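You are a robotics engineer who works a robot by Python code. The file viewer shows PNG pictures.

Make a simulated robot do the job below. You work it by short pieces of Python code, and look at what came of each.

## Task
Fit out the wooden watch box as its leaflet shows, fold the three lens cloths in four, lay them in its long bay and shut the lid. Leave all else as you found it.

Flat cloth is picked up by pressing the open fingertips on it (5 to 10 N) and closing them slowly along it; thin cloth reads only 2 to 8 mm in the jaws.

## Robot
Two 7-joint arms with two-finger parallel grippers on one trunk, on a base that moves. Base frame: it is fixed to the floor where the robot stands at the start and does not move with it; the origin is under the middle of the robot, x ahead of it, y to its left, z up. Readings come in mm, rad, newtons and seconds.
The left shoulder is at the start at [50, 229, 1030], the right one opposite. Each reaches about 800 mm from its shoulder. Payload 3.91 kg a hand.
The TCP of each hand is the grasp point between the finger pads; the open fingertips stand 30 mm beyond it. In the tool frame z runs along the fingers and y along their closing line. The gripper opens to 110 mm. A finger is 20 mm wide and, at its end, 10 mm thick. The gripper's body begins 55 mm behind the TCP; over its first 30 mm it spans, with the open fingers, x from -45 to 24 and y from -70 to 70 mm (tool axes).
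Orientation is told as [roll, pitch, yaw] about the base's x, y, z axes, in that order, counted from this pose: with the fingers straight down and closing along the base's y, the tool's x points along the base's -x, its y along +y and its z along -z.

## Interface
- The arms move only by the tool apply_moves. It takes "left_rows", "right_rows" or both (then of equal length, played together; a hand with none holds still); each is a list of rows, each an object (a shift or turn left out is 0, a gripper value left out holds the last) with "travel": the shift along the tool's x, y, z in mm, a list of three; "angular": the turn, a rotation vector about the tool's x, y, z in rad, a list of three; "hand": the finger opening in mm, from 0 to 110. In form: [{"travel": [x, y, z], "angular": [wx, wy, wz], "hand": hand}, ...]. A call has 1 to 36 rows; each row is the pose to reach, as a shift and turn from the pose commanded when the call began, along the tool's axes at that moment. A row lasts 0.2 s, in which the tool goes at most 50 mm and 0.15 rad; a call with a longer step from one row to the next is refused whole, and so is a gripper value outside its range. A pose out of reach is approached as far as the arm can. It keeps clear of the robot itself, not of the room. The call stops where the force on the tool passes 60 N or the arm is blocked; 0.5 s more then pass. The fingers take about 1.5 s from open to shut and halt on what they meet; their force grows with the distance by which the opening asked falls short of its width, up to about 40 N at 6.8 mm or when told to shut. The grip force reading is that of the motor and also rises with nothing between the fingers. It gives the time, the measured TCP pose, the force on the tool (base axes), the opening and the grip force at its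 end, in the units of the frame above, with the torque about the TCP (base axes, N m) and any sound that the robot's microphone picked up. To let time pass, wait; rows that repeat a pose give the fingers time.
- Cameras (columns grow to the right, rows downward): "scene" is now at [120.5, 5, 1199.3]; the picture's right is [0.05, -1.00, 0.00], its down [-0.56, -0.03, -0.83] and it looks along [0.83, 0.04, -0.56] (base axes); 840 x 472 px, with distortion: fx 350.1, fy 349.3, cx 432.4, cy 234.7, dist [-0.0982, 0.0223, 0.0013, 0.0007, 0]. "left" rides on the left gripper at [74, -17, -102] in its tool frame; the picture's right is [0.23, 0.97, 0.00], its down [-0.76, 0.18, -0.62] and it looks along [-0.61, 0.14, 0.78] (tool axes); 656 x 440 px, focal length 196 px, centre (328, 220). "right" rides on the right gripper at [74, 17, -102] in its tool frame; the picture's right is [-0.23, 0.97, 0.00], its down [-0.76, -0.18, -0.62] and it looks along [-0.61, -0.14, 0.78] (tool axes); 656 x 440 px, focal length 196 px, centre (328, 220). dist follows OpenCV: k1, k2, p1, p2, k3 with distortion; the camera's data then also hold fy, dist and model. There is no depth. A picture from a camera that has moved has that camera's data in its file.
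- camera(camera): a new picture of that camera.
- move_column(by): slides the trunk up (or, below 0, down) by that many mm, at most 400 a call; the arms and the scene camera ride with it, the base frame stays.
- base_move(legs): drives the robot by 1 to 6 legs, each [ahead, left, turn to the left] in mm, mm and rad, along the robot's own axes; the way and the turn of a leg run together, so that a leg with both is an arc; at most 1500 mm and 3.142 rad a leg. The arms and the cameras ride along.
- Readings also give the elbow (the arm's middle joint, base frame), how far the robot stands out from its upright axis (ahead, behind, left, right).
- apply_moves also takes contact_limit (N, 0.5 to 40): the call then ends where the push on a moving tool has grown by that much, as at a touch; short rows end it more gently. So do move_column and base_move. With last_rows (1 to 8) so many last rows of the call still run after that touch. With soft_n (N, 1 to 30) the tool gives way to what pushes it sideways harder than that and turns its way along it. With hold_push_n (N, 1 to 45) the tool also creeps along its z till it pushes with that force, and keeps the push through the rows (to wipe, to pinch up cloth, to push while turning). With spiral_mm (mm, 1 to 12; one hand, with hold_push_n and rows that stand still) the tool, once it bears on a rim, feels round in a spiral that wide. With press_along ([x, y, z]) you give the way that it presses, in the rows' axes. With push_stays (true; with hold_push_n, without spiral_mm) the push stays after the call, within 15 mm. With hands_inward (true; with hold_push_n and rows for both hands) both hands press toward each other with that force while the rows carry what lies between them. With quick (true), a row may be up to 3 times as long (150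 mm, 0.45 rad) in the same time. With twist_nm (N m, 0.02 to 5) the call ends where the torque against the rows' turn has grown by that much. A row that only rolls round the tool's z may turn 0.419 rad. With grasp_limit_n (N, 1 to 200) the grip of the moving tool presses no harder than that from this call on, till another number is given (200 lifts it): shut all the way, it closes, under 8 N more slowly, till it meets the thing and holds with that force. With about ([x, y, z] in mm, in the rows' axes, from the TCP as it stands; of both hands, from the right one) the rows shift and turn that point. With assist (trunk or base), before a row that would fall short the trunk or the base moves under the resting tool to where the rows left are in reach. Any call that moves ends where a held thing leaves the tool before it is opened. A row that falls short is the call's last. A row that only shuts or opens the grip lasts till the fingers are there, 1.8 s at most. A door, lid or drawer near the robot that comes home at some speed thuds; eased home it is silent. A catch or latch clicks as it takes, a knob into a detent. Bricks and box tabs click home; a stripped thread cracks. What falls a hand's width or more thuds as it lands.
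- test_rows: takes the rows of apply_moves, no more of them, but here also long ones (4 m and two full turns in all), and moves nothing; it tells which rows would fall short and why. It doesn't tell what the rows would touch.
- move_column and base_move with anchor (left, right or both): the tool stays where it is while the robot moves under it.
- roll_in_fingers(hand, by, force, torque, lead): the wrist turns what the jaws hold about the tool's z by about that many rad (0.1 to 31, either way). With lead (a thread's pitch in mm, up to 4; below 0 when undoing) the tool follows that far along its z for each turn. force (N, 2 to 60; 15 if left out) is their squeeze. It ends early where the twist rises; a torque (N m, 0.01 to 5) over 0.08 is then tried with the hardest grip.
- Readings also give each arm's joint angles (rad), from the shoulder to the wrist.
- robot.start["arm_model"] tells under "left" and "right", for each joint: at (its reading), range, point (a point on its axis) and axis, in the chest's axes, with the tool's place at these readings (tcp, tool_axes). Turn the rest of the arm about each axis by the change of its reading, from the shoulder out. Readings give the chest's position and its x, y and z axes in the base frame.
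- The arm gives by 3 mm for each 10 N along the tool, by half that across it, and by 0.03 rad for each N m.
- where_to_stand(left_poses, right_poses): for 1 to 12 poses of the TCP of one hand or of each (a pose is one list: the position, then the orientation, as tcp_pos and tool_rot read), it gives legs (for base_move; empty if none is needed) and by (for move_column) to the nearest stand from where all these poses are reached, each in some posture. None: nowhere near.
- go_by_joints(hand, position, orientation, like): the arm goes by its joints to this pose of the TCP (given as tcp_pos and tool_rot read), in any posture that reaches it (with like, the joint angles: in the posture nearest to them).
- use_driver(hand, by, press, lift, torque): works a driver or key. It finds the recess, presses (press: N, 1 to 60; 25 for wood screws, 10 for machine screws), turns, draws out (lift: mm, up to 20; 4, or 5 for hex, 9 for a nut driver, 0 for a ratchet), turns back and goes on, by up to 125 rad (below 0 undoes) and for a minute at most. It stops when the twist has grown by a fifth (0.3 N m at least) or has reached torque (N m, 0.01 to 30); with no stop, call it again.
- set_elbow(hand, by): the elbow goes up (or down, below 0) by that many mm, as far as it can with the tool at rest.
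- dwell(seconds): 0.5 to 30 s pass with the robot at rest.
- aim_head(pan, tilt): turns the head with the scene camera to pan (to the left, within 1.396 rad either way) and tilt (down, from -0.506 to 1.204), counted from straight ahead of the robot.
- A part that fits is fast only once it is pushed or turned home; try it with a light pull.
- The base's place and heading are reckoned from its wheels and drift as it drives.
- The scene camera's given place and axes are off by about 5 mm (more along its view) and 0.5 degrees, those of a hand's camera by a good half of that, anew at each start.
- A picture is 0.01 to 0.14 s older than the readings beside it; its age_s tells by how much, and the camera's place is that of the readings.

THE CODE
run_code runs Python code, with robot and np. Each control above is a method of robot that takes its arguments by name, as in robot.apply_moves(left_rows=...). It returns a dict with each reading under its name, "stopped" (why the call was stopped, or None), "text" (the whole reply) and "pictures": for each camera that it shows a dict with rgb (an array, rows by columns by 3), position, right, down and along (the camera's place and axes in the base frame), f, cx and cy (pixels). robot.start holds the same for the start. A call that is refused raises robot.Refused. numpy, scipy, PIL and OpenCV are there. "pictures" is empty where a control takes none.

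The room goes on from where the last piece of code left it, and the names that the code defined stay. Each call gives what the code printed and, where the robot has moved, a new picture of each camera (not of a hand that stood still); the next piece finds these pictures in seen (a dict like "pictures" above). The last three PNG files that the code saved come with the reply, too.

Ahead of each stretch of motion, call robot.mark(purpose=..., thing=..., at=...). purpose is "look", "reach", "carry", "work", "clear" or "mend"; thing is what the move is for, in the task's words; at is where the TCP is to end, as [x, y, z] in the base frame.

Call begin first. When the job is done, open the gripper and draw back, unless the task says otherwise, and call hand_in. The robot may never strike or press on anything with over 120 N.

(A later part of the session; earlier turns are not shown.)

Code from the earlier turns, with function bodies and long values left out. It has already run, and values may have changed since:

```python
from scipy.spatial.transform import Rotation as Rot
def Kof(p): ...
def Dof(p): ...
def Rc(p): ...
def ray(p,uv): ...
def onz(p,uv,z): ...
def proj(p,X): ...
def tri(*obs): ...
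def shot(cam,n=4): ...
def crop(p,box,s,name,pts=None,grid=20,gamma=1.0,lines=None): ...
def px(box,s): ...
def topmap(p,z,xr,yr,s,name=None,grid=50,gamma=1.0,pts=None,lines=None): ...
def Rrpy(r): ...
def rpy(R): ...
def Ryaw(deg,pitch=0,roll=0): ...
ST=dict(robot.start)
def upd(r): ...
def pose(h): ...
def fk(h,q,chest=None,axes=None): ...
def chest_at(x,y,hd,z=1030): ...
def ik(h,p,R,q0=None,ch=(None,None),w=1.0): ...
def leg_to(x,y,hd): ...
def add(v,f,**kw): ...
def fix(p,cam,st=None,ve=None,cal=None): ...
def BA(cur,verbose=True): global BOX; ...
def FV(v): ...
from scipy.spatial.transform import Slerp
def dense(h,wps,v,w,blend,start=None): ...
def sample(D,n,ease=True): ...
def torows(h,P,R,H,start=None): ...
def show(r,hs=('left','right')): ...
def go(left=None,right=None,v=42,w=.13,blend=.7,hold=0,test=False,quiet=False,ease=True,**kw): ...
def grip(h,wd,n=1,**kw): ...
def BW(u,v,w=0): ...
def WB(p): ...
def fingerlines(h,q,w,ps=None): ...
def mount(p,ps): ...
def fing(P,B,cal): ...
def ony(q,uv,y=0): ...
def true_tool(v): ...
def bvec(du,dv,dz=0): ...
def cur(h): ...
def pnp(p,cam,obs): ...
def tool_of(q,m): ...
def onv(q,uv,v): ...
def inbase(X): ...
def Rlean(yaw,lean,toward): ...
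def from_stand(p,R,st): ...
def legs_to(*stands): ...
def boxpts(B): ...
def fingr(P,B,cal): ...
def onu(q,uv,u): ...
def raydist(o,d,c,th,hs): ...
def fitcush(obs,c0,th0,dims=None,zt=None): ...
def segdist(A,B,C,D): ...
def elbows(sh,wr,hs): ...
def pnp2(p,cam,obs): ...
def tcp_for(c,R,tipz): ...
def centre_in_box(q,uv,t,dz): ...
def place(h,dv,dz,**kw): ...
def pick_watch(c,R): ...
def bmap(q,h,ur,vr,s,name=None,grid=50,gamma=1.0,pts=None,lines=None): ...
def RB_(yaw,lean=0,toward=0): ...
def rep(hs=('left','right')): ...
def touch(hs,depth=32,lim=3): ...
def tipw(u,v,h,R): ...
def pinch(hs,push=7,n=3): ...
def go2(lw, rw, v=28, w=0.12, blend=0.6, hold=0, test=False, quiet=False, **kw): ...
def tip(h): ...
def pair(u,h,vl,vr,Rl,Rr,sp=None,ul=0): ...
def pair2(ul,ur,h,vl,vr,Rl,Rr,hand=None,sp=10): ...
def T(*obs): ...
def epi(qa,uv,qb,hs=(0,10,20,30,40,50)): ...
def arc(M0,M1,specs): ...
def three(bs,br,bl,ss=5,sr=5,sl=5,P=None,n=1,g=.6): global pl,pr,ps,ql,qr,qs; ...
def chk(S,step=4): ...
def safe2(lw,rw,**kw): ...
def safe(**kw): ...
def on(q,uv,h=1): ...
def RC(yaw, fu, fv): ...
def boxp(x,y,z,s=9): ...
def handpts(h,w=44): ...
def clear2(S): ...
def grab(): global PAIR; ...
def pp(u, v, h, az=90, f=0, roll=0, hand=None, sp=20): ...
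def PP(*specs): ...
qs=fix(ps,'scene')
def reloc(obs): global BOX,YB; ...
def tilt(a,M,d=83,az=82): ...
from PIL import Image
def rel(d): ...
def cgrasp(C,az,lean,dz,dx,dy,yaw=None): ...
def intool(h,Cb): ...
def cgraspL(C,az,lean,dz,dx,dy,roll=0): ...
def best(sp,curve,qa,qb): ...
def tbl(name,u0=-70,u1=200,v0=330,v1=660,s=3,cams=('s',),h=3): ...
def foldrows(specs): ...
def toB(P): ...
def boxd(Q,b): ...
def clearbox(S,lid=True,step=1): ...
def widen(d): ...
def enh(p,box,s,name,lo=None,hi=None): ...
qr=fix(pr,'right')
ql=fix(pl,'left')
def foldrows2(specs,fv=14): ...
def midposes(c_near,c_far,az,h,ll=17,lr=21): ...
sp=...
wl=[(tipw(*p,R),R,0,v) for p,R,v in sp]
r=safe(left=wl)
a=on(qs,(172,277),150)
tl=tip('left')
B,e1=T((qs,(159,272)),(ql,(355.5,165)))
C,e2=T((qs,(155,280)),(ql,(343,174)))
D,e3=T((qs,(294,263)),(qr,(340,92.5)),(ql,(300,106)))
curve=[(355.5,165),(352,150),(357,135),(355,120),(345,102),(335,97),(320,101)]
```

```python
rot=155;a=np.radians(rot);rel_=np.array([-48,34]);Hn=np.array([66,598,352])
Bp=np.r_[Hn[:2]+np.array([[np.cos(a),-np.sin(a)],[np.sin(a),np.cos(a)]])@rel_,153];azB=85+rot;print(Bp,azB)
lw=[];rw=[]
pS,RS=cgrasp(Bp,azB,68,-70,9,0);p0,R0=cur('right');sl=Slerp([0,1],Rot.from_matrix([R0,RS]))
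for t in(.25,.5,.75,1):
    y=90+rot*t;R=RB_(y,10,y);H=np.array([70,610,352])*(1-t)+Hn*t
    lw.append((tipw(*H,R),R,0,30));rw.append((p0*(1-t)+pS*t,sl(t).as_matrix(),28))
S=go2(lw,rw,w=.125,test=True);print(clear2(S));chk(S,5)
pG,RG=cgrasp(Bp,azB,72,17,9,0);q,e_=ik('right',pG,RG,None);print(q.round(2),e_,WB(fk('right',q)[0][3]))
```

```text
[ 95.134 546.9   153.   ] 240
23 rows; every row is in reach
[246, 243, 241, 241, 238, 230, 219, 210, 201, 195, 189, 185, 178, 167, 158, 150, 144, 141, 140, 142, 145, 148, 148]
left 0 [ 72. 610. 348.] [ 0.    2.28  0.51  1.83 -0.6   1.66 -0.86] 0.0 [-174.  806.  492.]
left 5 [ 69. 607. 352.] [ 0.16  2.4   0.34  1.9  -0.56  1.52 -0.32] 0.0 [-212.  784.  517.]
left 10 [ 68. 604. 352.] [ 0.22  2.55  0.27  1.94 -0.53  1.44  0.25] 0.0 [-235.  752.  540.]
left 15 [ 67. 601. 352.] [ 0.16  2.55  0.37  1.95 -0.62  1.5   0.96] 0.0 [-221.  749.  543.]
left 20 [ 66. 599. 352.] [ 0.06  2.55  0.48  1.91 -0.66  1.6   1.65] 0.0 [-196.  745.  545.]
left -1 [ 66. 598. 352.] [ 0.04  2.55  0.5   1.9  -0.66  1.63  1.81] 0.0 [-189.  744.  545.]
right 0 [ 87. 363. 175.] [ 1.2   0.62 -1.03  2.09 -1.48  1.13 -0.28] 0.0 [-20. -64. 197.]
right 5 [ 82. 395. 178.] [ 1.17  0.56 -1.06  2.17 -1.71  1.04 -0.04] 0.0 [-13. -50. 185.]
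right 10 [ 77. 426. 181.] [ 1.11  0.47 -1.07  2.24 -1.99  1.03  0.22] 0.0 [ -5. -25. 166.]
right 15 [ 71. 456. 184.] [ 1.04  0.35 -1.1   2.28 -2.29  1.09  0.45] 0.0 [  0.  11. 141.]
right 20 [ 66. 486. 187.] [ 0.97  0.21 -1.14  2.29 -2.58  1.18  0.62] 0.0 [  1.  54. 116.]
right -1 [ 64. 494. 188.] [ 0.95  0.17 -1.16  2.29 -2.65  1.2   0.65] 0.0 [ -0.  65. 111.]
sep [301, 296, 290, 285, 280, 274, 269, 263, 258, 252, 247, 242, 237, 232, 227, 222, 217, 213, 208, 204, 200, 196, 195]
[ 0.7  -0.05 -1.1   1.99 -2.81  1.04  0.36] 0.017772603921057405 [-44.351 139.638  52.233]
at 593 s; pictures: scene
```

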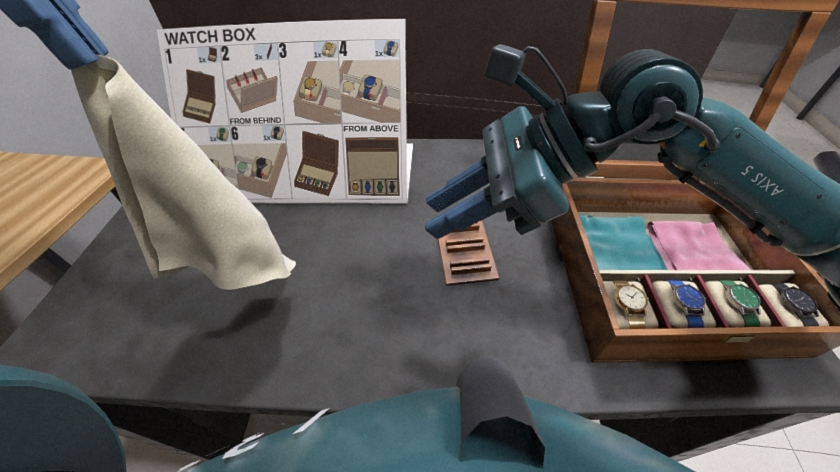

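```python
def trial(rot,Hn,lean,so=-70):
    a=np.radians(rot);Hn=np.array(Hn,float)
    Bp=np.r_[Hn[:2]+np.array([[np.cos(a),-np.sin(a)],[np.sin(a),np.cos(a)]])@rel_,Hn[2]-199];azB=85+rot
    pS,RS=cgrasp(Bp,azB,lean,so,9,0);pG,RG=cgrasp(Bp,azB,lean,17,9,0);p0,R0=cur('right');sl=Slerp([0,1],Rot.from_matrix([R0,RS]));q=None
    for t in np.linspace(0,1,8): q,e_=ik('right',p0*(1-t)+pS*t,sl(t).as_matrix(),q)
    s=f'{q.round(2)} {WB(fk("right",q)[0][3]).round()}'
    for t in np.linspace(0,1,5): q,e_=ik('right',pS*(1-t)+pG*t,RG,q)
    print(rot,Hn,lean,'B',Bp.round(),s,'|',q.round(2),WB(fk('right',q)[0][3]).round(),round(e_,1))
for rot,Hn,lean in[(170,(55,595,352),62),(185,(45,590,352),62),(185,(45,590,375),62),(185,(45,590,375),70),(195,(45,585,375),66),(185,(70,585,375),66),(175,(70,585,375),62)]: trial(rot,Hn,lean)
```

```text
170 [ 55. 595. 352.] 62 B [ 96. 553. 153.] [ 1.16  0.25 -1.15  2.09 -2.11  0.99  0.33] [ 24.  38. 168.] | [ 1.12  0.05 -1.25  1.84 -2.24  0.9   0.3 ] [ 29. 103. 152.] 0.0
185 [ 45. 590. 352.] 62 B [ 96. 560. 153.] [ 1.19  0.24 -1.12  1.87 -1.65  0.93 -0.2 ] [ 28.  41. 177.] | [ 1.16  0.03 -1.23  1.68 -1.79  0.84 -0.19] [ 34. 106. 163.] 0.0
185 [ 45. 590. 375.] 62 B [ 96. 560. 176.] [ 1.24  0.23 -1.1   1.86 -1.62  0.96 -0.17] [ 34.  44. 192.] | [ 1.21  0.03 -1.21  1.69 -1.76  0.86 -0.16] [ 40. 108. 178.] 0.0
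185 [ 45. 590. 375.] 70 B [ 96. 560. 176.] [ 1.11  0.28 -1.07  1.91 -1.62  0.84 -0.27] [ 16.  30. 157.] | [ 1.1   0.06 -1.18  1.72 -1.77  0.76 -0.25] [ 27.  99. 149.] 0.0
195 [ 45. 585. 375.] 66 B [100. 565. 176.] [ 1.18  0.18 -1.04  1.67 -1.38  1.03 -0.56] [ 32.  60. 174.] | [ 1.15 -0.01 -1.15  1.54 -1.5   0.91 -0.55] [ 35. 120. 165.] 0.0
185 [ 70. 585. 375.] 66 B [121. 555. 176.] [ 1.18  0.25 -1.06  1.8  -1.56  0.92 -0.32] [ 27.  38. 176.] | [ 1.16  0.04 -1.17  1.62 -1.69  0.82 -0.31] [ 35. 103. 166.] 0.0
175 [ 70. 585. 375.] 62 B [115. 547. 176.] [ 1.24  0.28 -1.11  1.97 -1.85  0.95  0.11] [ 30.  30. 192.] | [ 1.2   0.07 -1.22  1.76 -1.99  0.86  0.1 ] [ 39.  96. 177.] 0.0
at 593 s; pictures: none, as the robot has not moved
```

```python
rot=180;a=np.radians(rot);Hn=np.array([55,590,377])
Bp=np.r_[Hn[:2]+np.array([[np.cos(a),-np.sin(a)],[np.sin(a),np.cos(a)]])@rel_,178];azB=85+rot;print(Bp,azB)
lw=[];rw=[]
pS,RS=cgrasp(Bp,azB,62,-75,9,0);p0,R0=cur('right');sl=Slerp([0,1],Rot.from_matrix([R0,RS]))
for t in(.25,.5,.75,1):
    y=90+rot*t;R=RB_(y,10,y);H=np.array([70,610,352])*(1-t)+Hn*t
    lw.append((tipw(*H,R),R,0,30));rw.append((p0*(1-t)+pS*t,sl(t).as_matrix(),28))
robot.mark(purpose='reach',thing='cream lens cloth, second corner (left hand turns it toward the right hand)',at=cgrasp(Bp,azB,62,17,9,0)[0].round().tolist())
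S=go2(lw,rw,w=.125,test=True);print(min(clear2(S)))
r=safe2(lw,rw,w=.125)
rep()
```

```text
[103. 556. 178.] 265
27 rows; left hand would fall short: row 27 (row 27: joint 6, 7 at its end (1 is at the shoulder); short by 1.0 mm and 0.803 rad; another posture of the arm reaches the last pose; with assist the robot looks for a place from which the rows are in reach)
124
NOT RUN 27 rows; left hand would fall short: row 27 (row 27: joint 6, 7 at its end (1 is at the shoulder); short by 1.0 mm and 0.803 rad; another posture of the arm reaches the last pose; with assist the robot looks for a place from which the rows are in reach)

left box [ 72.5 615.3 377.2] yaw 90.0 w 1.8 F [0.0, -0.2, -0.7] el [-170.  808.  490.]
right box [ 88.4 338.2 191. ] yaw 271.0 w 27.7 F [-0.8, -0.3, -0.2] el [-20. -64. 196.]
at 593 s; pictures: scene
```

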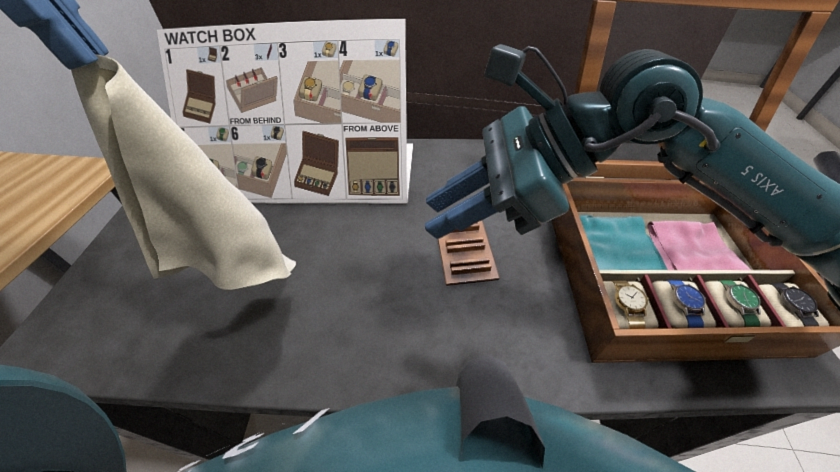

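```python
def mk(rot,Hn,fu,fv):
    a=np.radians(rot);Hn=np.array(Hn,float)
    Bp=np.r_[Hn[:2]+np.array([[np.cos(a),-np.sin(a)],[np.sin(a),np.cos(a)]])@rel_,Hn[2]-199];azB=85+rot
    lw=[];rw=[]
    pS,RS=cgrasp(Bp,azB,62,-75,9,0);p0,R0=cur('right');sl=Slerp([0,1],Rot.from_matrix([R0,RS]))
    for t in(.25,.5,.75,1):
        y=90+rot*t;R=RC(y,-7*np.sin(np.pi*t)+fu*t,10*(1-t)+fv*t);H=np.array([70,610,352])*(1-t)+Hn*t
        lw.append((tipw(*H,R),R,0,30));rw.append((p0*(1-t)+pS*t,sl(t).as_matrix(),28))
    return lw,rw,Bp,azB
for args in[(178,(55,592,372),-5,-5),(178,(55,592,372),-3,-2),(175,(55,592,365),-6,-7)]:
    lw,rw,Bp,azB=mk(*args);print(args);S=go2(lw,rw,w=.125,test=True);print(min(clear2(S)))
```

```text
(178, (55, 592, 372), -5, -5)
27 rows; every row is in reach
136
(178, (55, 592, 372), -3, -2)
27 rows; every row is in reach
141
(175, (55, 592, 365), -6, -7)
26 rows; every row is in reach
132
at 593 s; pictures: scene
```

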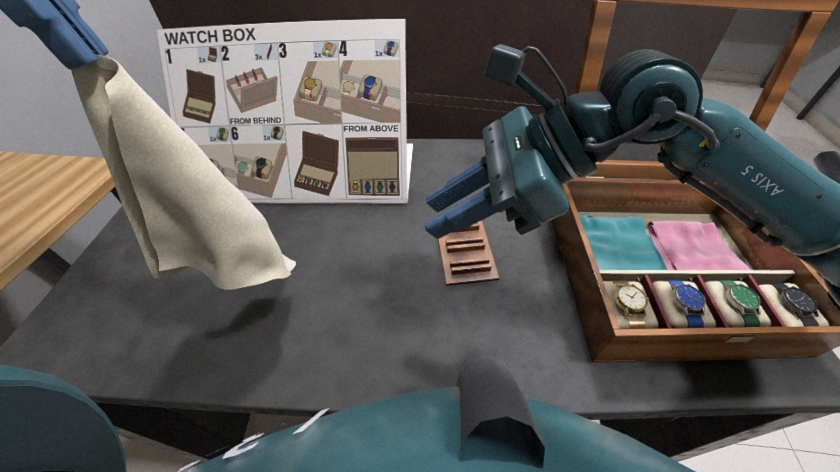

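```python
lw,rw,Bp,azB=mk(178,(55,592,372),-4,-5)
robot.mark(purpose='reach',thing='cream lens cloth, second corner (left hand turns it toward the right hand)',at=cgrasp(Bp,azB,62,17,9,0)[0].round().tolist())
r=safe2(lw,rw,w=.125)
rep()
```

```text
t 599.1 stopped: None
  left [656.9, 492.7, 1150.6] [  3.6   5.2 -99.7] F [0.4, -0.3, -0.5] T [0.06, 0.05, -0.04] w 1.8 g 34.1 q [-0.02  2.42  0.67  1.85 -0.68  1.76  2.3 ] el [457.1, 704.9, 1272.1]
  right [678.2, 368.3, 975.5] [   0.    61.6 -104.9] F [-0.3, -0.3, -0.3] T [0.04, -0.08, 0.0] w 27.7 g 0.0 q [ 1.24  0.26 -1.12  1.96 -1.8   0.94  0.04] el [554.8, -53.9, 938.9]
   ["left joints allow a turn about the tool's z of: [5.585, -0.698]", "right joints allow a turn about the tool's z of: [3.316, -3.142]", 'stops so far: 1']
left box [ 53.9 589.9 401.7] yaw 268.5 w 1.8 F [0.4, -0.3, -0.5] el [-174.  772.  523.]
right box [ 92.6 469.8 226.6] yaw 263.3 w 27.7 F [-0.3, -0.3, -0.3] el [ 31.  34. 190.]
at 599 s; pictures: scene, right, left
```

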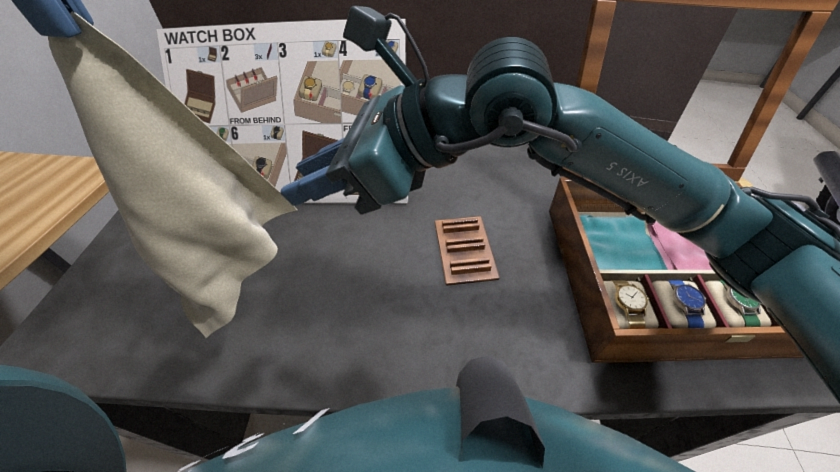

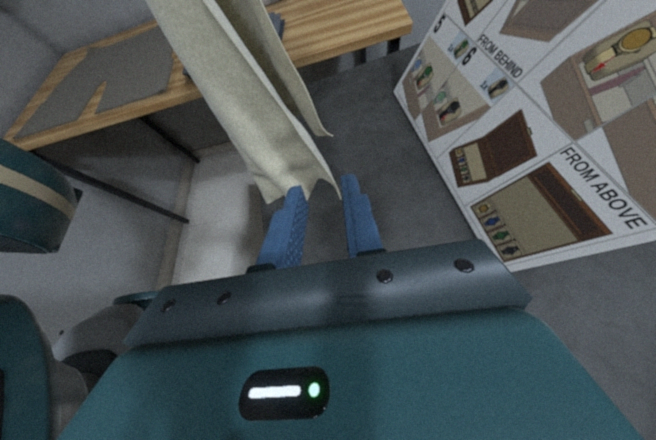

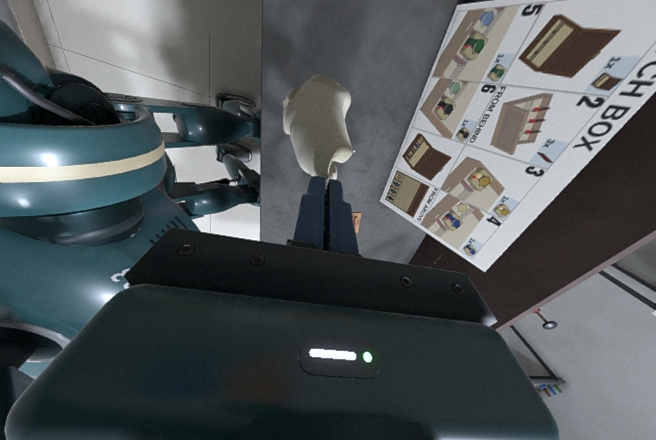

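```python
three((20,0,340,350),(130,0,400,240),(270,60,380,200),2.8,4,7,n=1,g=.8)
```

```text
at 602 s; pictures: s.png, r.png, l.png
```

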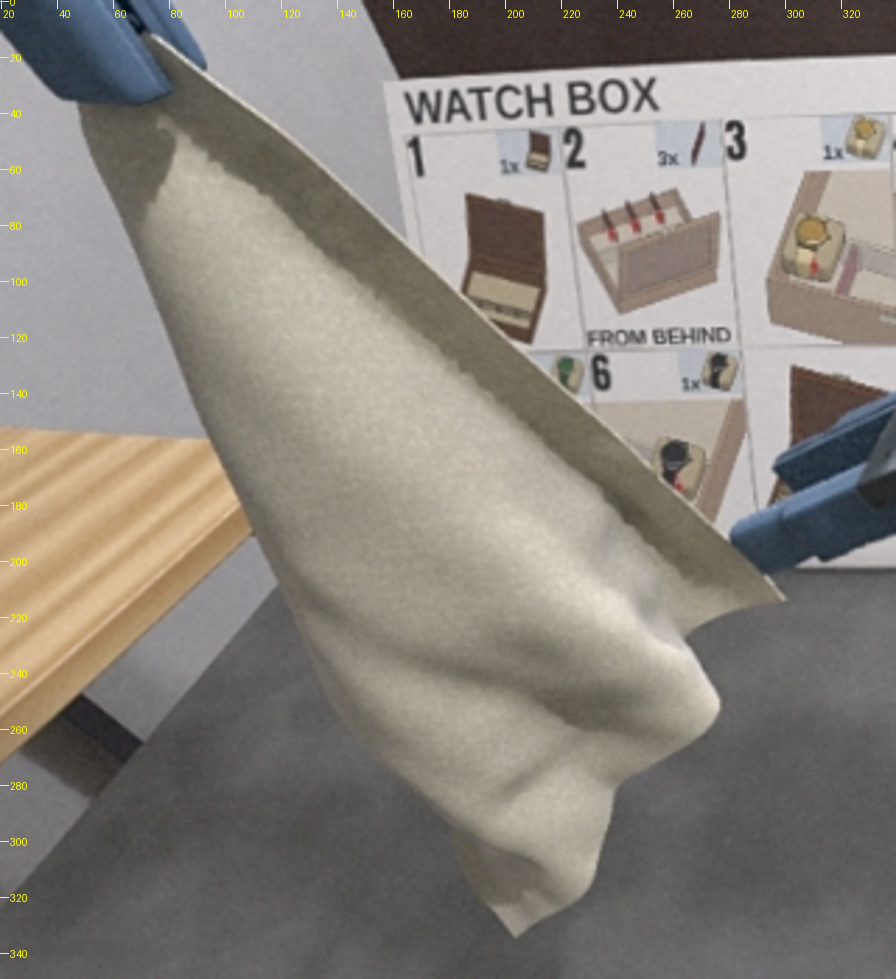

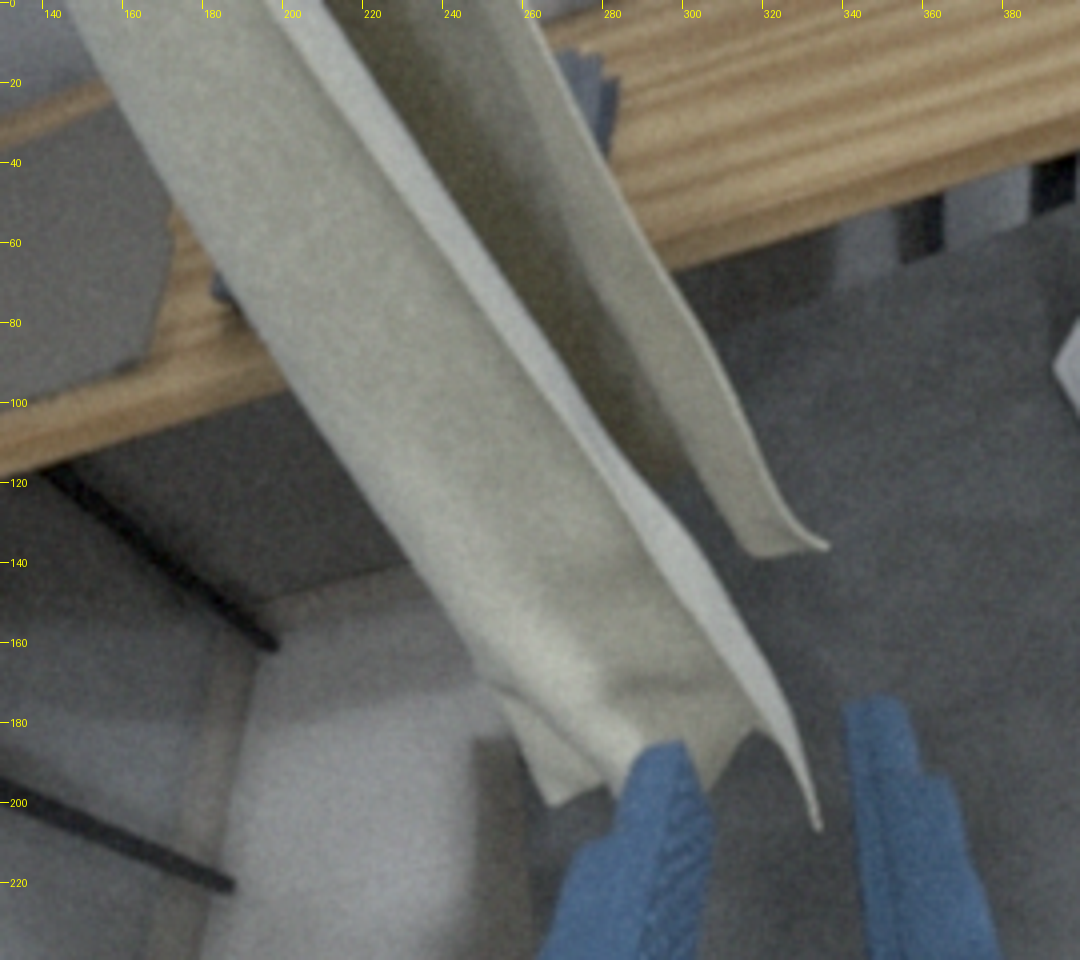

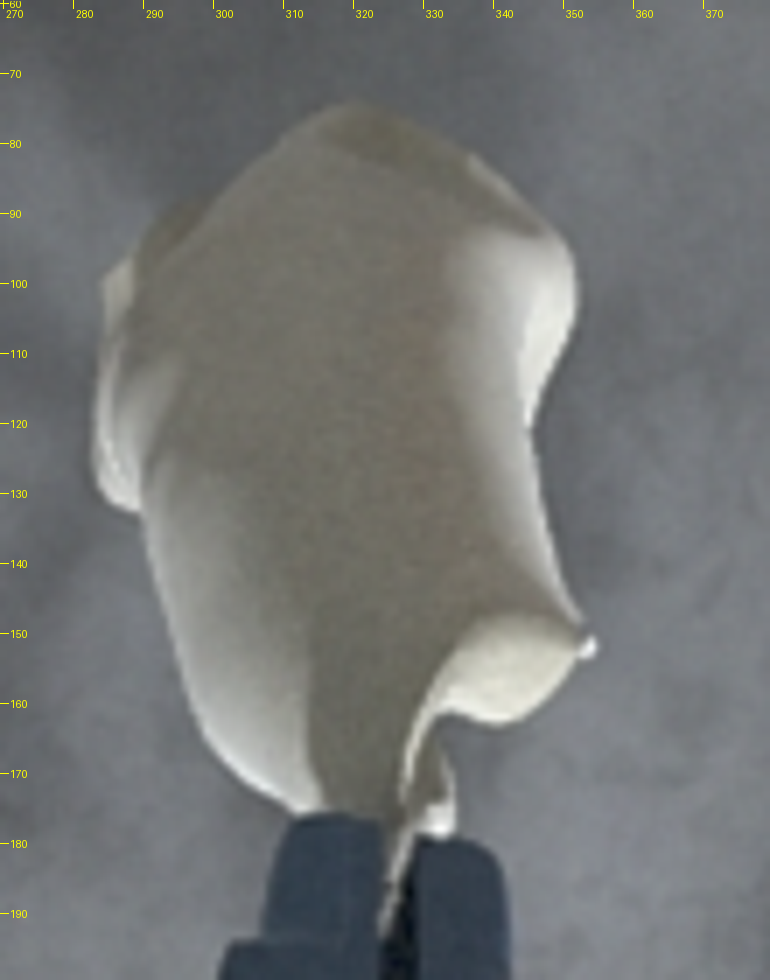

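```python
tl=tip('left');print(tl)
C,e2=T((qs,(300,214)),(qr,(334,207)));print('C',C,e2,np.linalg.norm(C-tl),proj(ql,BW(*C)),intool('right',C))
B,e1=T((qr,(337,136)),(ql,(354.3,152)));print('B',B,e1,np.linalg.norm(B-tl),proj(qs,BW(*B)),intool('right',B))
edgeS=[(300,214),(280,192),(240,156),(200,119),(150,72),(100,30),(75,13)]
for s in[(329,185),(322,166),(300,133),(260,74),(212,0)]: 
    X=best(s,edgeS,qr,qs);print('Cedge',s,X,round(np.linalg.norm(X[0]-tl)))
botS=[(300,214),(280,219),(264,228),(276,250)]
for s in[(328,191),(318,181),(307,197)]: print('Cbot',s,best(s,botS,qr,qs))
edgeL=[(354,152),(348,159),(341,163),(333,161),(331,163),(328,172)]
for s in[(328,131),(320,116),(306,84),(290,58),(262,2)]:
    X=best(s,edgeL,qr,ql);print('Bedge',s,X,round(np.linalg.norm(X[0]-tl)))
```

```text
[ 55.822 592.587 371.86 ]
C [ 96.  508.  164.2] [0.7 0.7] 227.7975076756451 [[328.944 184.498]] [-36.6  -1.1  33.4]
B [121.7 578.7 180.4] [2. 2.] 202.95183278017717 [[242.702 188.064]] [12.5 16.1 90.1]
Cedge (329, 185) (array([ 98. , 518.7, 185.2]), np.float64(0.5), array([286.3, 199. ])) 205
Cedge (322, 166) (array([ 97.6, 527. , 205.2]), np.float64(0.9), array([271.4, 184.3])) 184
Cedge (300, 133) (array([ 90.2, 535.8, 235.3]), np.float64(0.5), array([250.1, 165.1])) 152
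Cedge (260, 74) (array([ 81. , 546. , 272.8]), np.float64(0.0), array([219.7, 137.3])) 112
Cedge (212, 0) (array([ 74.5, 554.9, 302.6]), np.float64(0.1), array([190.5, 110.1])) 81
Cbot (328, 191) (array([ 94.2, 530.5, 159. ]), np.float64(0.1), array([281.8, 218.6]))
Cbot (318, 181) (array([ 85.9, 550.6, 153. ]), np.float64(0.3), array([264.4, 227.8]))
Cbot (307, 197) (array([ 74.6, 518. , 179.1]), np.float64(0.0), array([281.8, 218.6]))
Bedge (328, 131) (array([111.7, 570.1, 197.4]), np.float64(0.1), array([347.9, 159.1])) 185
Bedge (320, 116) (array([108.2, 574.2, 212.4]), np.float64(0.0), array([347.9, 159.1])) 169
Bedge (306, 84) (array([104.3, 584. , 236.5]), np.float64(0.1), array([349.8, 156.9])) 144
Bedge (290, 58) (array([ 98.7, 587.5, 255.4]), np.float64(0.1), array([349.1, 157.8])) 124
Bedge (262, 2) (array([ 92.9, 597.2, 283.8]), np.float64(0.1), array([350.6, 156. ])) 96
at 602 s; pictures: none, as the robot has not moved
```

```python
azB=300
p1,R1=cgrasp(B,286,62,-88,9,0);p1=p1+bvec(-2,0)
p2,R2=cgrasp(B,azB,63,-38,9,0)
print(WB(p1+30*R1[:,2]),WB(p2+30*R2[:,2]))
wr=[(p1,R1,28,20),(p2,R2,28,14)]
S=go(right=wr+[cgrasp(B,azB,63,17,9,0)],test=True);chk(S,3)
robot.mark(purpose='reach',thing='cream lens cloth, second corner',at=cgrasp(B,azB,63,17,9,0)[0].round().tolist())
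r=safe(right=wr,w=.1)
rep(['right'])
three((160,100,360,300),(220,40,420,240),(310,120,380,200),4,5,10,n=1,g=.8)
```

```text
[139.952 508.072 229.66 ] [136.586 552.916 205.671]
10 rows; every row is in reach
right 0 [102. 497. 218.] [ 1.24  0.25 -1.09  1.89 -1.68  0.96 -0.1 ] 0.0 [ 33.  39. 191.]
right 3 [137. 512. 226.] [ 1.23  0.03 -0.94  1.42 -1.33  1.26 -0.72] 0.0 [ 44. 103. 191.]
right 6 [136. 545. 210.] [ 1.26 -0.14 -0.94  1.12 -1.25  1.39 -0.98] 0.0 [ 46. 157. 200.]
right 9 [112. 595. 181.] [ 1.23 -0.27 -0.99  1.02 -1.28  1.35 -1.05] 0.0 [ 37. 196. 193.]
right -1 [112. 595. 181.] [ 1.23 -0.27 -0.99  1.02 -1.28  1.35 -1.05] 0.0 [ 37. 196. 193.]
t 605.4 stopped: None
  right [744.2, 421.1, 964.2] [ -0.3  62.9 -68.5] F [-0.6, -0.2, 0.1] T [0.0, -0.08, -0.07] w 27.7 g 0.0 q [ 1.31 -0.18 -1.01  1.   -1.16  1.4  -1.09] el [590.1, 76.0, 962.0]
   ["right joints allow a turn about the tool's z of: [4.712, -1.92]", 'stops so far: 1']
right box [150.5 531.5 215.3] yaw 299.6 w 27.7 F [-0.6, -0.2, 0.1] el [ 47. 168. 213.]
at 606 s; pictures: scene, right, s.png, r.png, l.png
```

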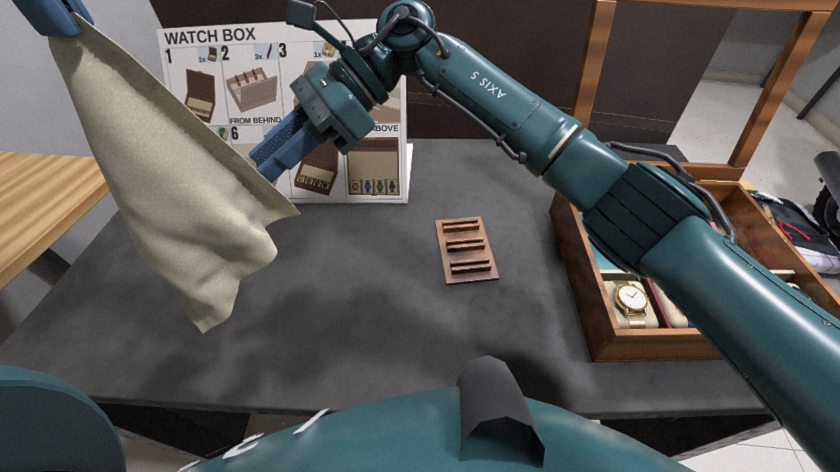

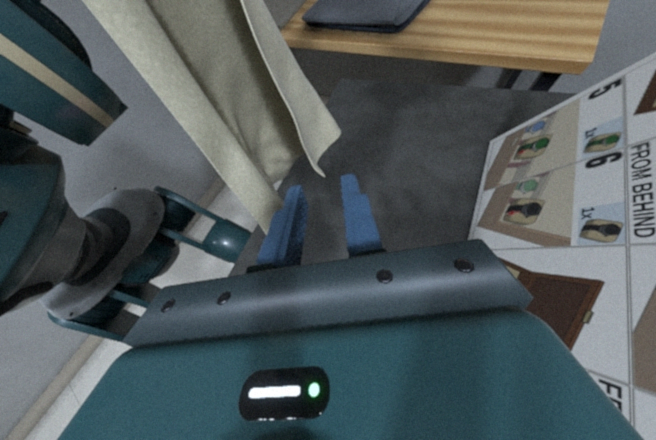

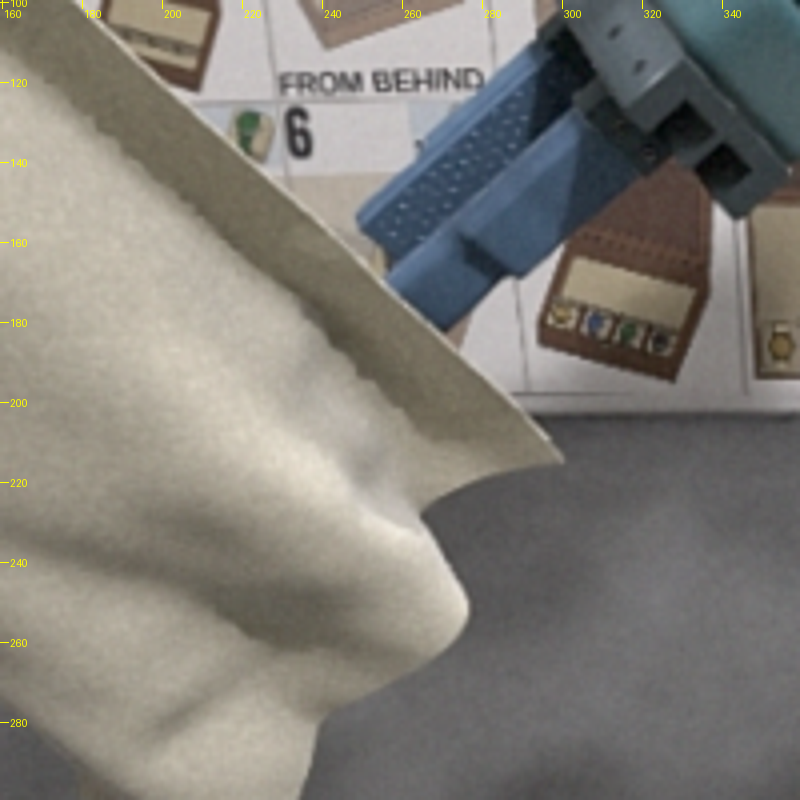

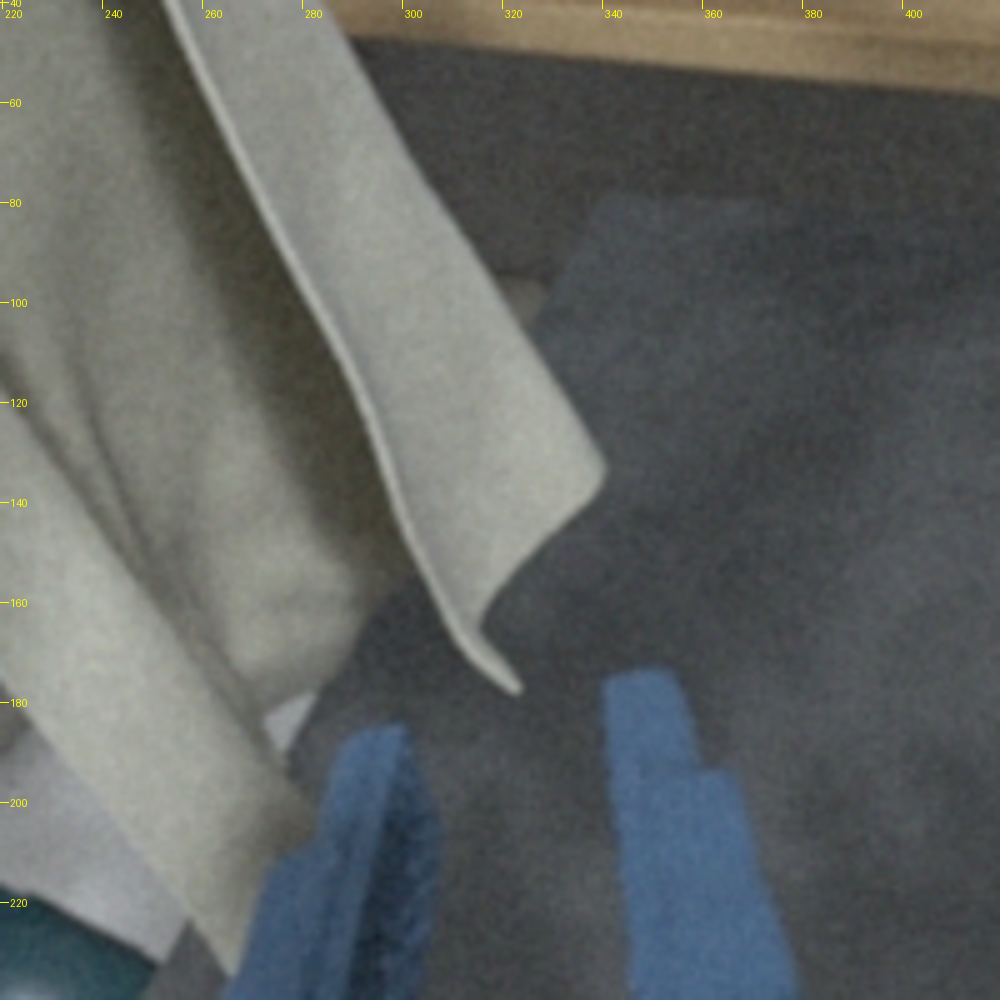

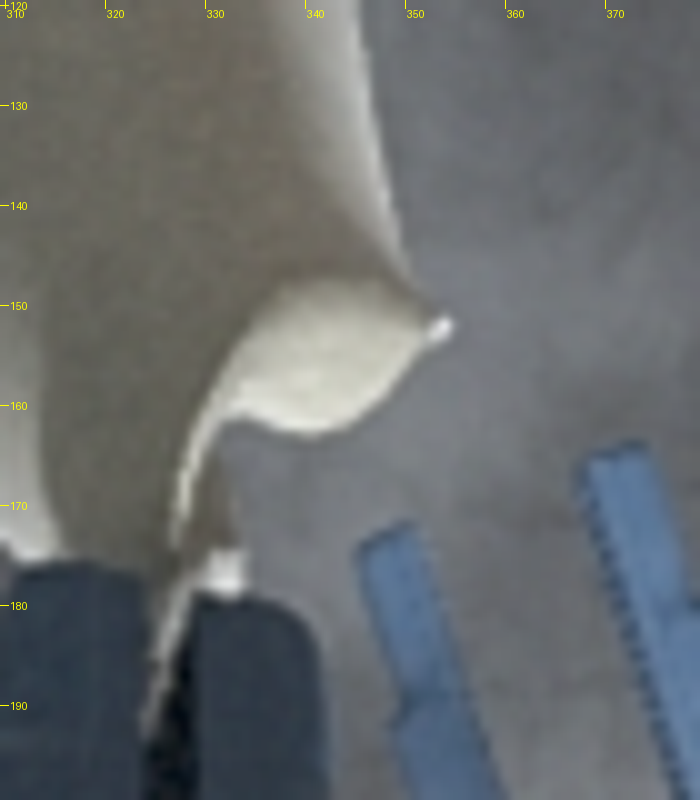

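```python
print(proj(qr,BW(*B)),proj(ql,BW(*B)))
B2,e1=T((qr,(323.5,178)),(ql,(354.5,152)));print('B',B2,e1,np.linalg.norm(B2-tl),intool('right',B2))
edgeL=[(354,152),(348,159),(341,163),(333,161),(331,163),(328,172)]
for s in[(312,166),(300,143),(292,118),(272,78),(254,40)]:
    X=best(s,edgeL,qr,ql);print('Bedge',s,X,round(np.linalg.norm(X[0]-tl)),intool('right',X[0]))
silL=[(351,148),(348,140),(345,121),(351,106),(351,97),(345,89)]
for s in[(317,160),(328,148),(340,135)]:
    X=best(s,silL,qr,ql);print('bot',s,X,round(np.linalg.norm(X[0]-tl)),intool('right',X[0]))
p,R=pose('right')
for nm,t in(('far tip',[10,14,30]),('far tip-',[-10,14,30]),('near tip',[10,-14,30])): print(nm,proj(ql,p+R@np.array(t)),proj(qr,p+R@np.array(t)))
```

```text
[[325.807 178.227]] [[353.147 151.892]]
B [122.  578.2 182.8] [1.8 1.8] 200.82319221888093 [-3.9 -1.3 33.5]
Bedge (312, 166) (array([114.6, 576. , 198.6]), np.float64(0.0), array([350.6, 156. ])) 184 [10.9 -8.8 27.9]
Bedge (300, 143) (array([109. , 580.1, 218.6]), np.float64(0.2), array([350.2, 156.4])) 163 [ 31.6 -11.7  24.4]
Bedge (292, 118) (array([105.8, 585.7, 235. ]), np.float64(0.1), array([351. , 155.5])) 146 [ 49.1 -11.7  22.7]
Bedge (272, 78) (array([ 99.3, 590.2, 258. ]), np.float64(0.1), array([350.2, 156.4])) 122 [ 72.9 -15.2  18.5]
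Bedge (254, 40) (array([ 94.9, 594.2, 274.8]), np.float64(0.2), array([350.2, 156.4])) 105 [ 90.4 -17.   15.9]
bot (317, 160) (array([113.1, 586.7, 193.3]), np.float64(0.3), array([351., 148.])) 188 [10.8 -4.8 39.2]
bot (328, 148) (array([100.5, 623.5, 165.5]), np.float64(0.3), array([345.9, 118.7])) 213 [ 3.5  2.7 85.9]
bot (340, 135) (array([103. , 649.4, 159.2]), np.float64(0.0), array([351., 100.])) 225 [  7.6  17.8 107.6]
far tip [[369.615 168.101]] [[341.405 176.24 ]]
far tip- [[367.975 169.431]] [[346.372 199.961]]
near tip [[352.87  174.001]] [[302.94 184.53]]
at 606 s; pictures: none, as the robot has not moved
```

```python
p,R=pose('right');pc,Rc0=cur('right')
wr=[(pc+R@np.array([3,-4,25]),Rc0,28,12),(pc+R@np.array([3.5,-4,50]),Rc0,28,9)]
r=safe(right=wr,quiet=True)
if r:
    three(None,(220,80,420,260),None,4,5,10,n=1,g=.8);Image.open('r.png').save('r0.png')
    robot.mark(purpose='work',thing='cream lens cloth: grip the second corner',at=wr[-1][0].round().tolist())
    r=grip('right',0)
    three((160,100,360,300),(220,80,420,260),None,4,5,10,n=1,g=.8);rep(['right'])
```

```text
t 609.0 stopped: None
  right [723.8, 462.2, 944.0] [ -0.5  62.9 -68.7] F [-0.8, 0.1, -0.2] T [0.01, -0.06, -0.09] w 1.8 g 40.1 q [ 1.26 -0.24 -1.06  1.03 -1.2   1.31 -1.05] el [587.1, 96.2, 949.9]
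   ["right joints allow a turn about the tool's z of: [4.887, -1.92]", 'stops so far: 1']
right box [124.4 569.2 195.1] yaw 299.5 w 1.8 F [-0.8, 0.1, -0.2] el [ 41. 188. 201.]
at 609 s; pictures: scene, right, r0.png, s.png, r.png
```

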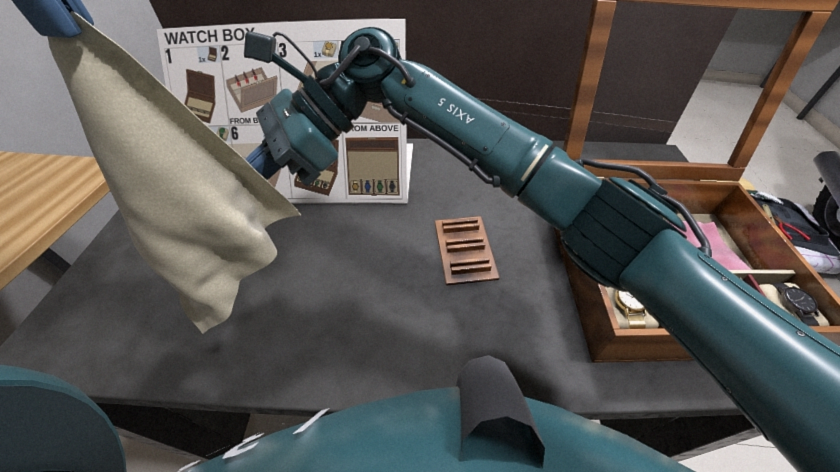

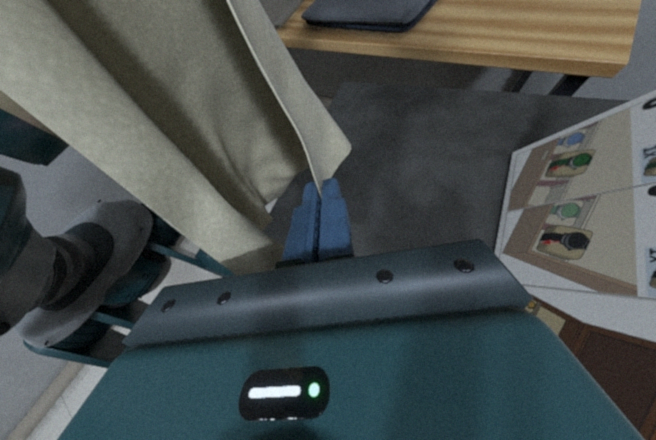

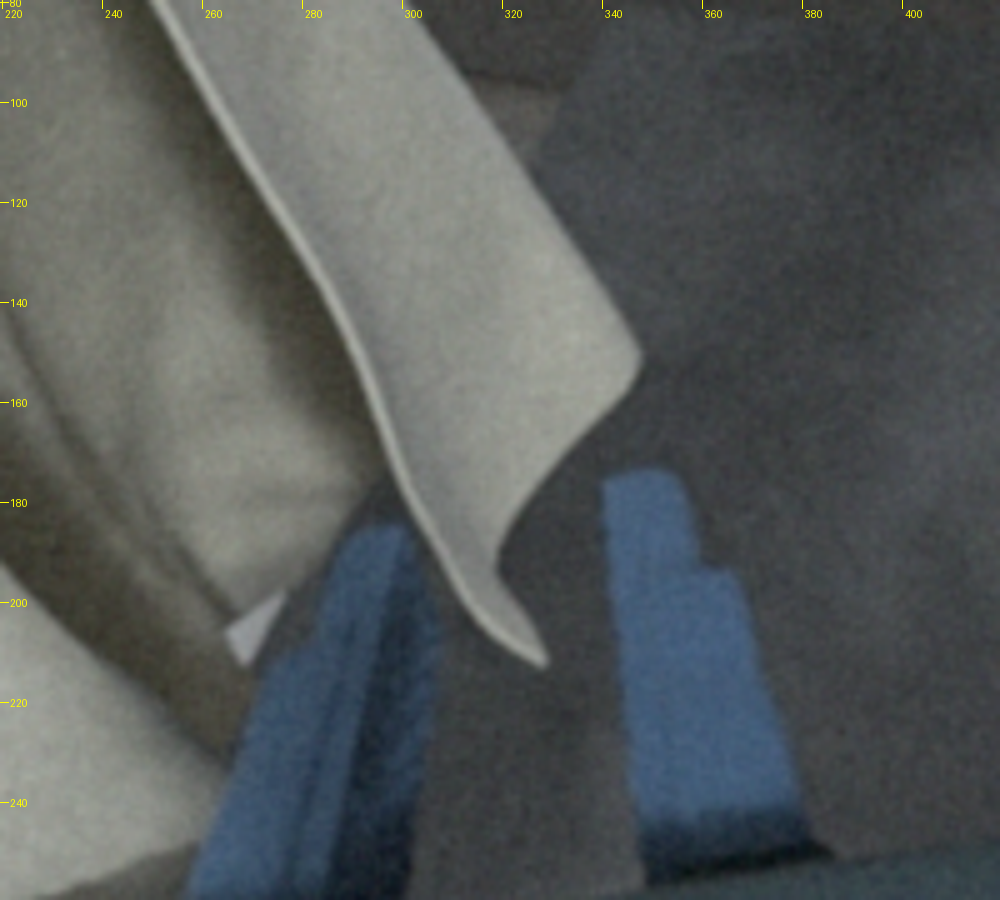

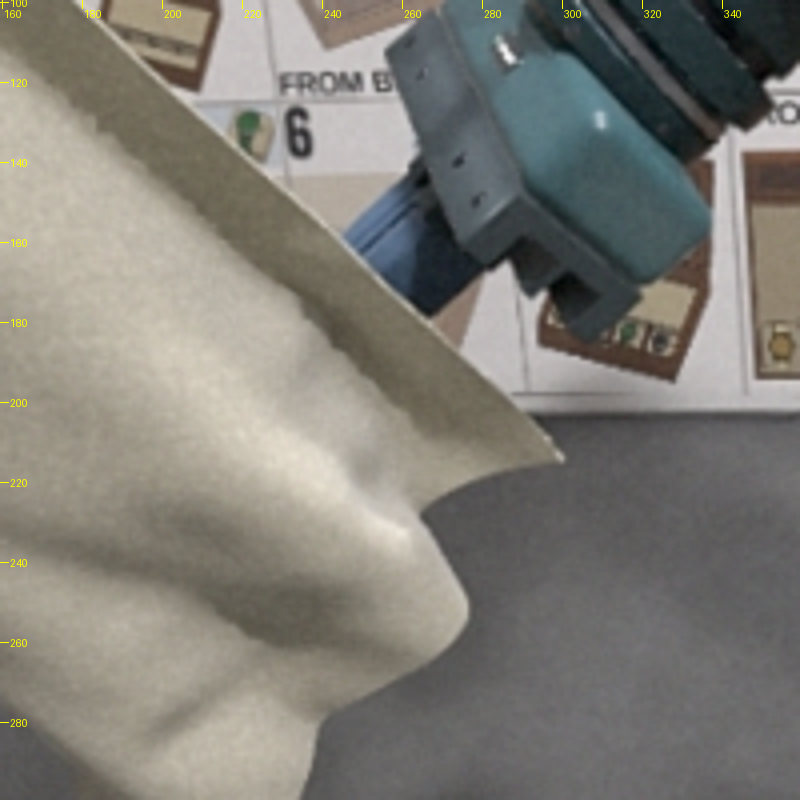

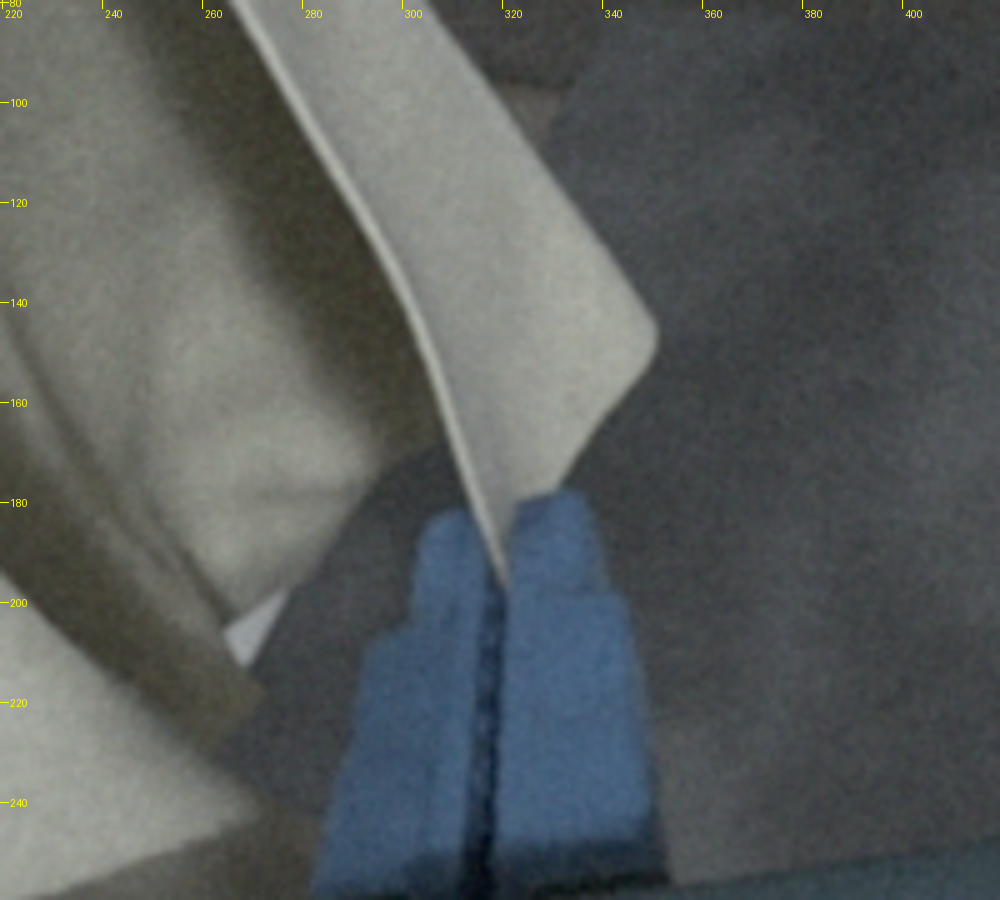

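```python
sp=[((60,600,360),RC(215,-6,-1),(114,553,190),RB_(292,57,292)),((64,612,340),RC(160,-5,4),(104,495,210),RB_(283,46,283)),((68,626,306),RC(112,-2,9),(86,452,245),RB_(275,29,275)),((70,636,275),RC(90,0,12),(70,436,275),RB_(270,12,270))]
lw=[(tipw(*a,A),A,0,26) for a,A,b,B_ in sp];rw=[(tipw(*b,B_),B_,0,26) for a,A,b,B_ in sp]
S=go2(lw,rw,w=.125,test=True);print(clear2(S));chk(S,5)
```

```text
27 rows; every row is in reach
[91, 91, 92, 93, 94, 96, 98, 100, 101, 102, 104, 104, 102, 101, 102, 102, 102, 102, 104, 96, 89, 82, 75, 66, 57, 53, 52]
left 0 [ 55. 593. 371.] [-0.02  2.41  0.68  1.86 -0.69  1.76  2.25] 0.0 [-173.  775.  520.]
left 5 [ 59. 598. 363.] [-0.09  2.28  0.8   1.89 -0.76  1.78  1.71] 0.0 [-158.  801.  493.]
left 10 [ 62. 604. 353.] [-0.17  2.17  0.9   1.92 -0.82  1.8   1.15] 0.0 [-145.  821.  465.]
left 15 [ 64. 612. 340.] [-0.26  2.08  0.98  1.93 -0.85  1.82  0.56] 0.0 [-136.  837.  439.]
left 20 [ 67. 622. 316.] [-0.35  1.97  1.03  1.96 -0.88  1.82 -0.05] 0.0 [-131.  852.  407.]
left 25 [ 70. 635. 279.] [-0.44  1.86  1.04  1.99 -0.93  1.81 -0.67] 0.0 [-132.  866.  371.]
left -1 [ 70. 636. 275.] [-0.45  1.84  1.04  1.99 -0.93  1.8  -0.72] 0.0 [-133.  867.  368.]
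right 0 [110. 588. 186.] [ 1.27 -0.22 -1.06  1.07 -1.2   1.3  -1.03] 0.0 [ 42. 181. 202.]
right 5 [113. 564. 189.] [ 1.28 -0.11 -1.08  1.25 -1.27  1.25 -0.86] 0.0 [ 47. 147. 203.]
right 10 [110. 532. 197.] [ 1.33  0.01 -1.1   1.43 -1.33  1.24 -0.66] 0.0 [ 51. 113. 216.]
right 15 [104. 496. 210.] [ 1.41  0.11 -1.12  1.59 -1.39  1.28 -0.45] 0.0 [ 53.  81. 241.]
right 20 [ 91. 465. 235.] [ 1.58  0.13 -1.14  1.65 -1.38  1.42 -0.23] 0.0 [ 55.  75. 292.]
right 25 [ 72. 438. 271.] [ 1.83  0.02 -1.19  1.55 -1.29  1.7  -0.04] 0.0 [ 46. 108. 368.]
right -1 [ 70. 436. 275.] [ 1.85  0.01 -1.19  1.53 -1.28  1.73 -0.02] 0.0 [ 44. 114. 375.]
sep [193, 191, 189, 188, 187, 186, 185, 184, 182, 180, 178, 177, 177, 177, 178, 178, 177, 176, 176, 177, 179, 181, 184, 187, 192, 197, 200]
at 609 s; pictures: scene
```

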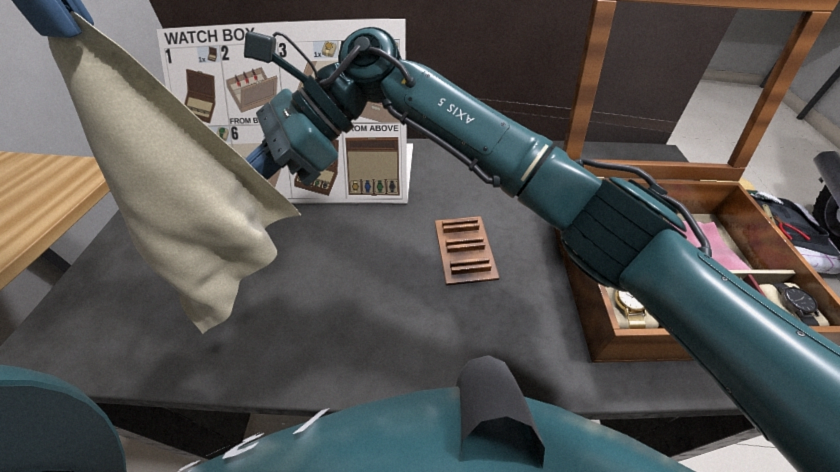

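```python
robot.mark(purpose='work',thing='cream lens cloth: spread it by two corners',at=lw[-1][0].round().tolist())
r=safe2(lw,rw,w=.125)
print(tip('left'),tip('right'))
```

```text
t 615.3 stopped: None
  left [680.3, 542.9, 1053.3] [ 0.2 12.2 82.1] F [0.2, -0.3, -0.4] T [0.04, 0.04, 0.0] w 1.8 g 33.8 q [-0.47  1.84  1.06  1.99 -0.93  1.81 -0.72] el [511.9, 794.0, 1115.3]
  right [651.9, 333.0, 1049.9] [  0.1  12.1 -98.1] F [0.0, 0.8, -0.1] T [-0.1, 0.01, 0.04] w 1.8 g 40.1 q [ 1.86  0.01 -1.21  1.53 -1.27  1.72 -0.03] el [578.8, 21.9, 1124.9]
   ["left joints allow a turn about the tool's z of: [2.269, -4.363]", "right joints allow a turn about the tool's z of: [3.84, -2.967]", 'stops so far: 1']
[ 69.799 636.592 275.054] [ 71.666 437.412 271.642]
at 615 s; pictures: scene, right, left
```

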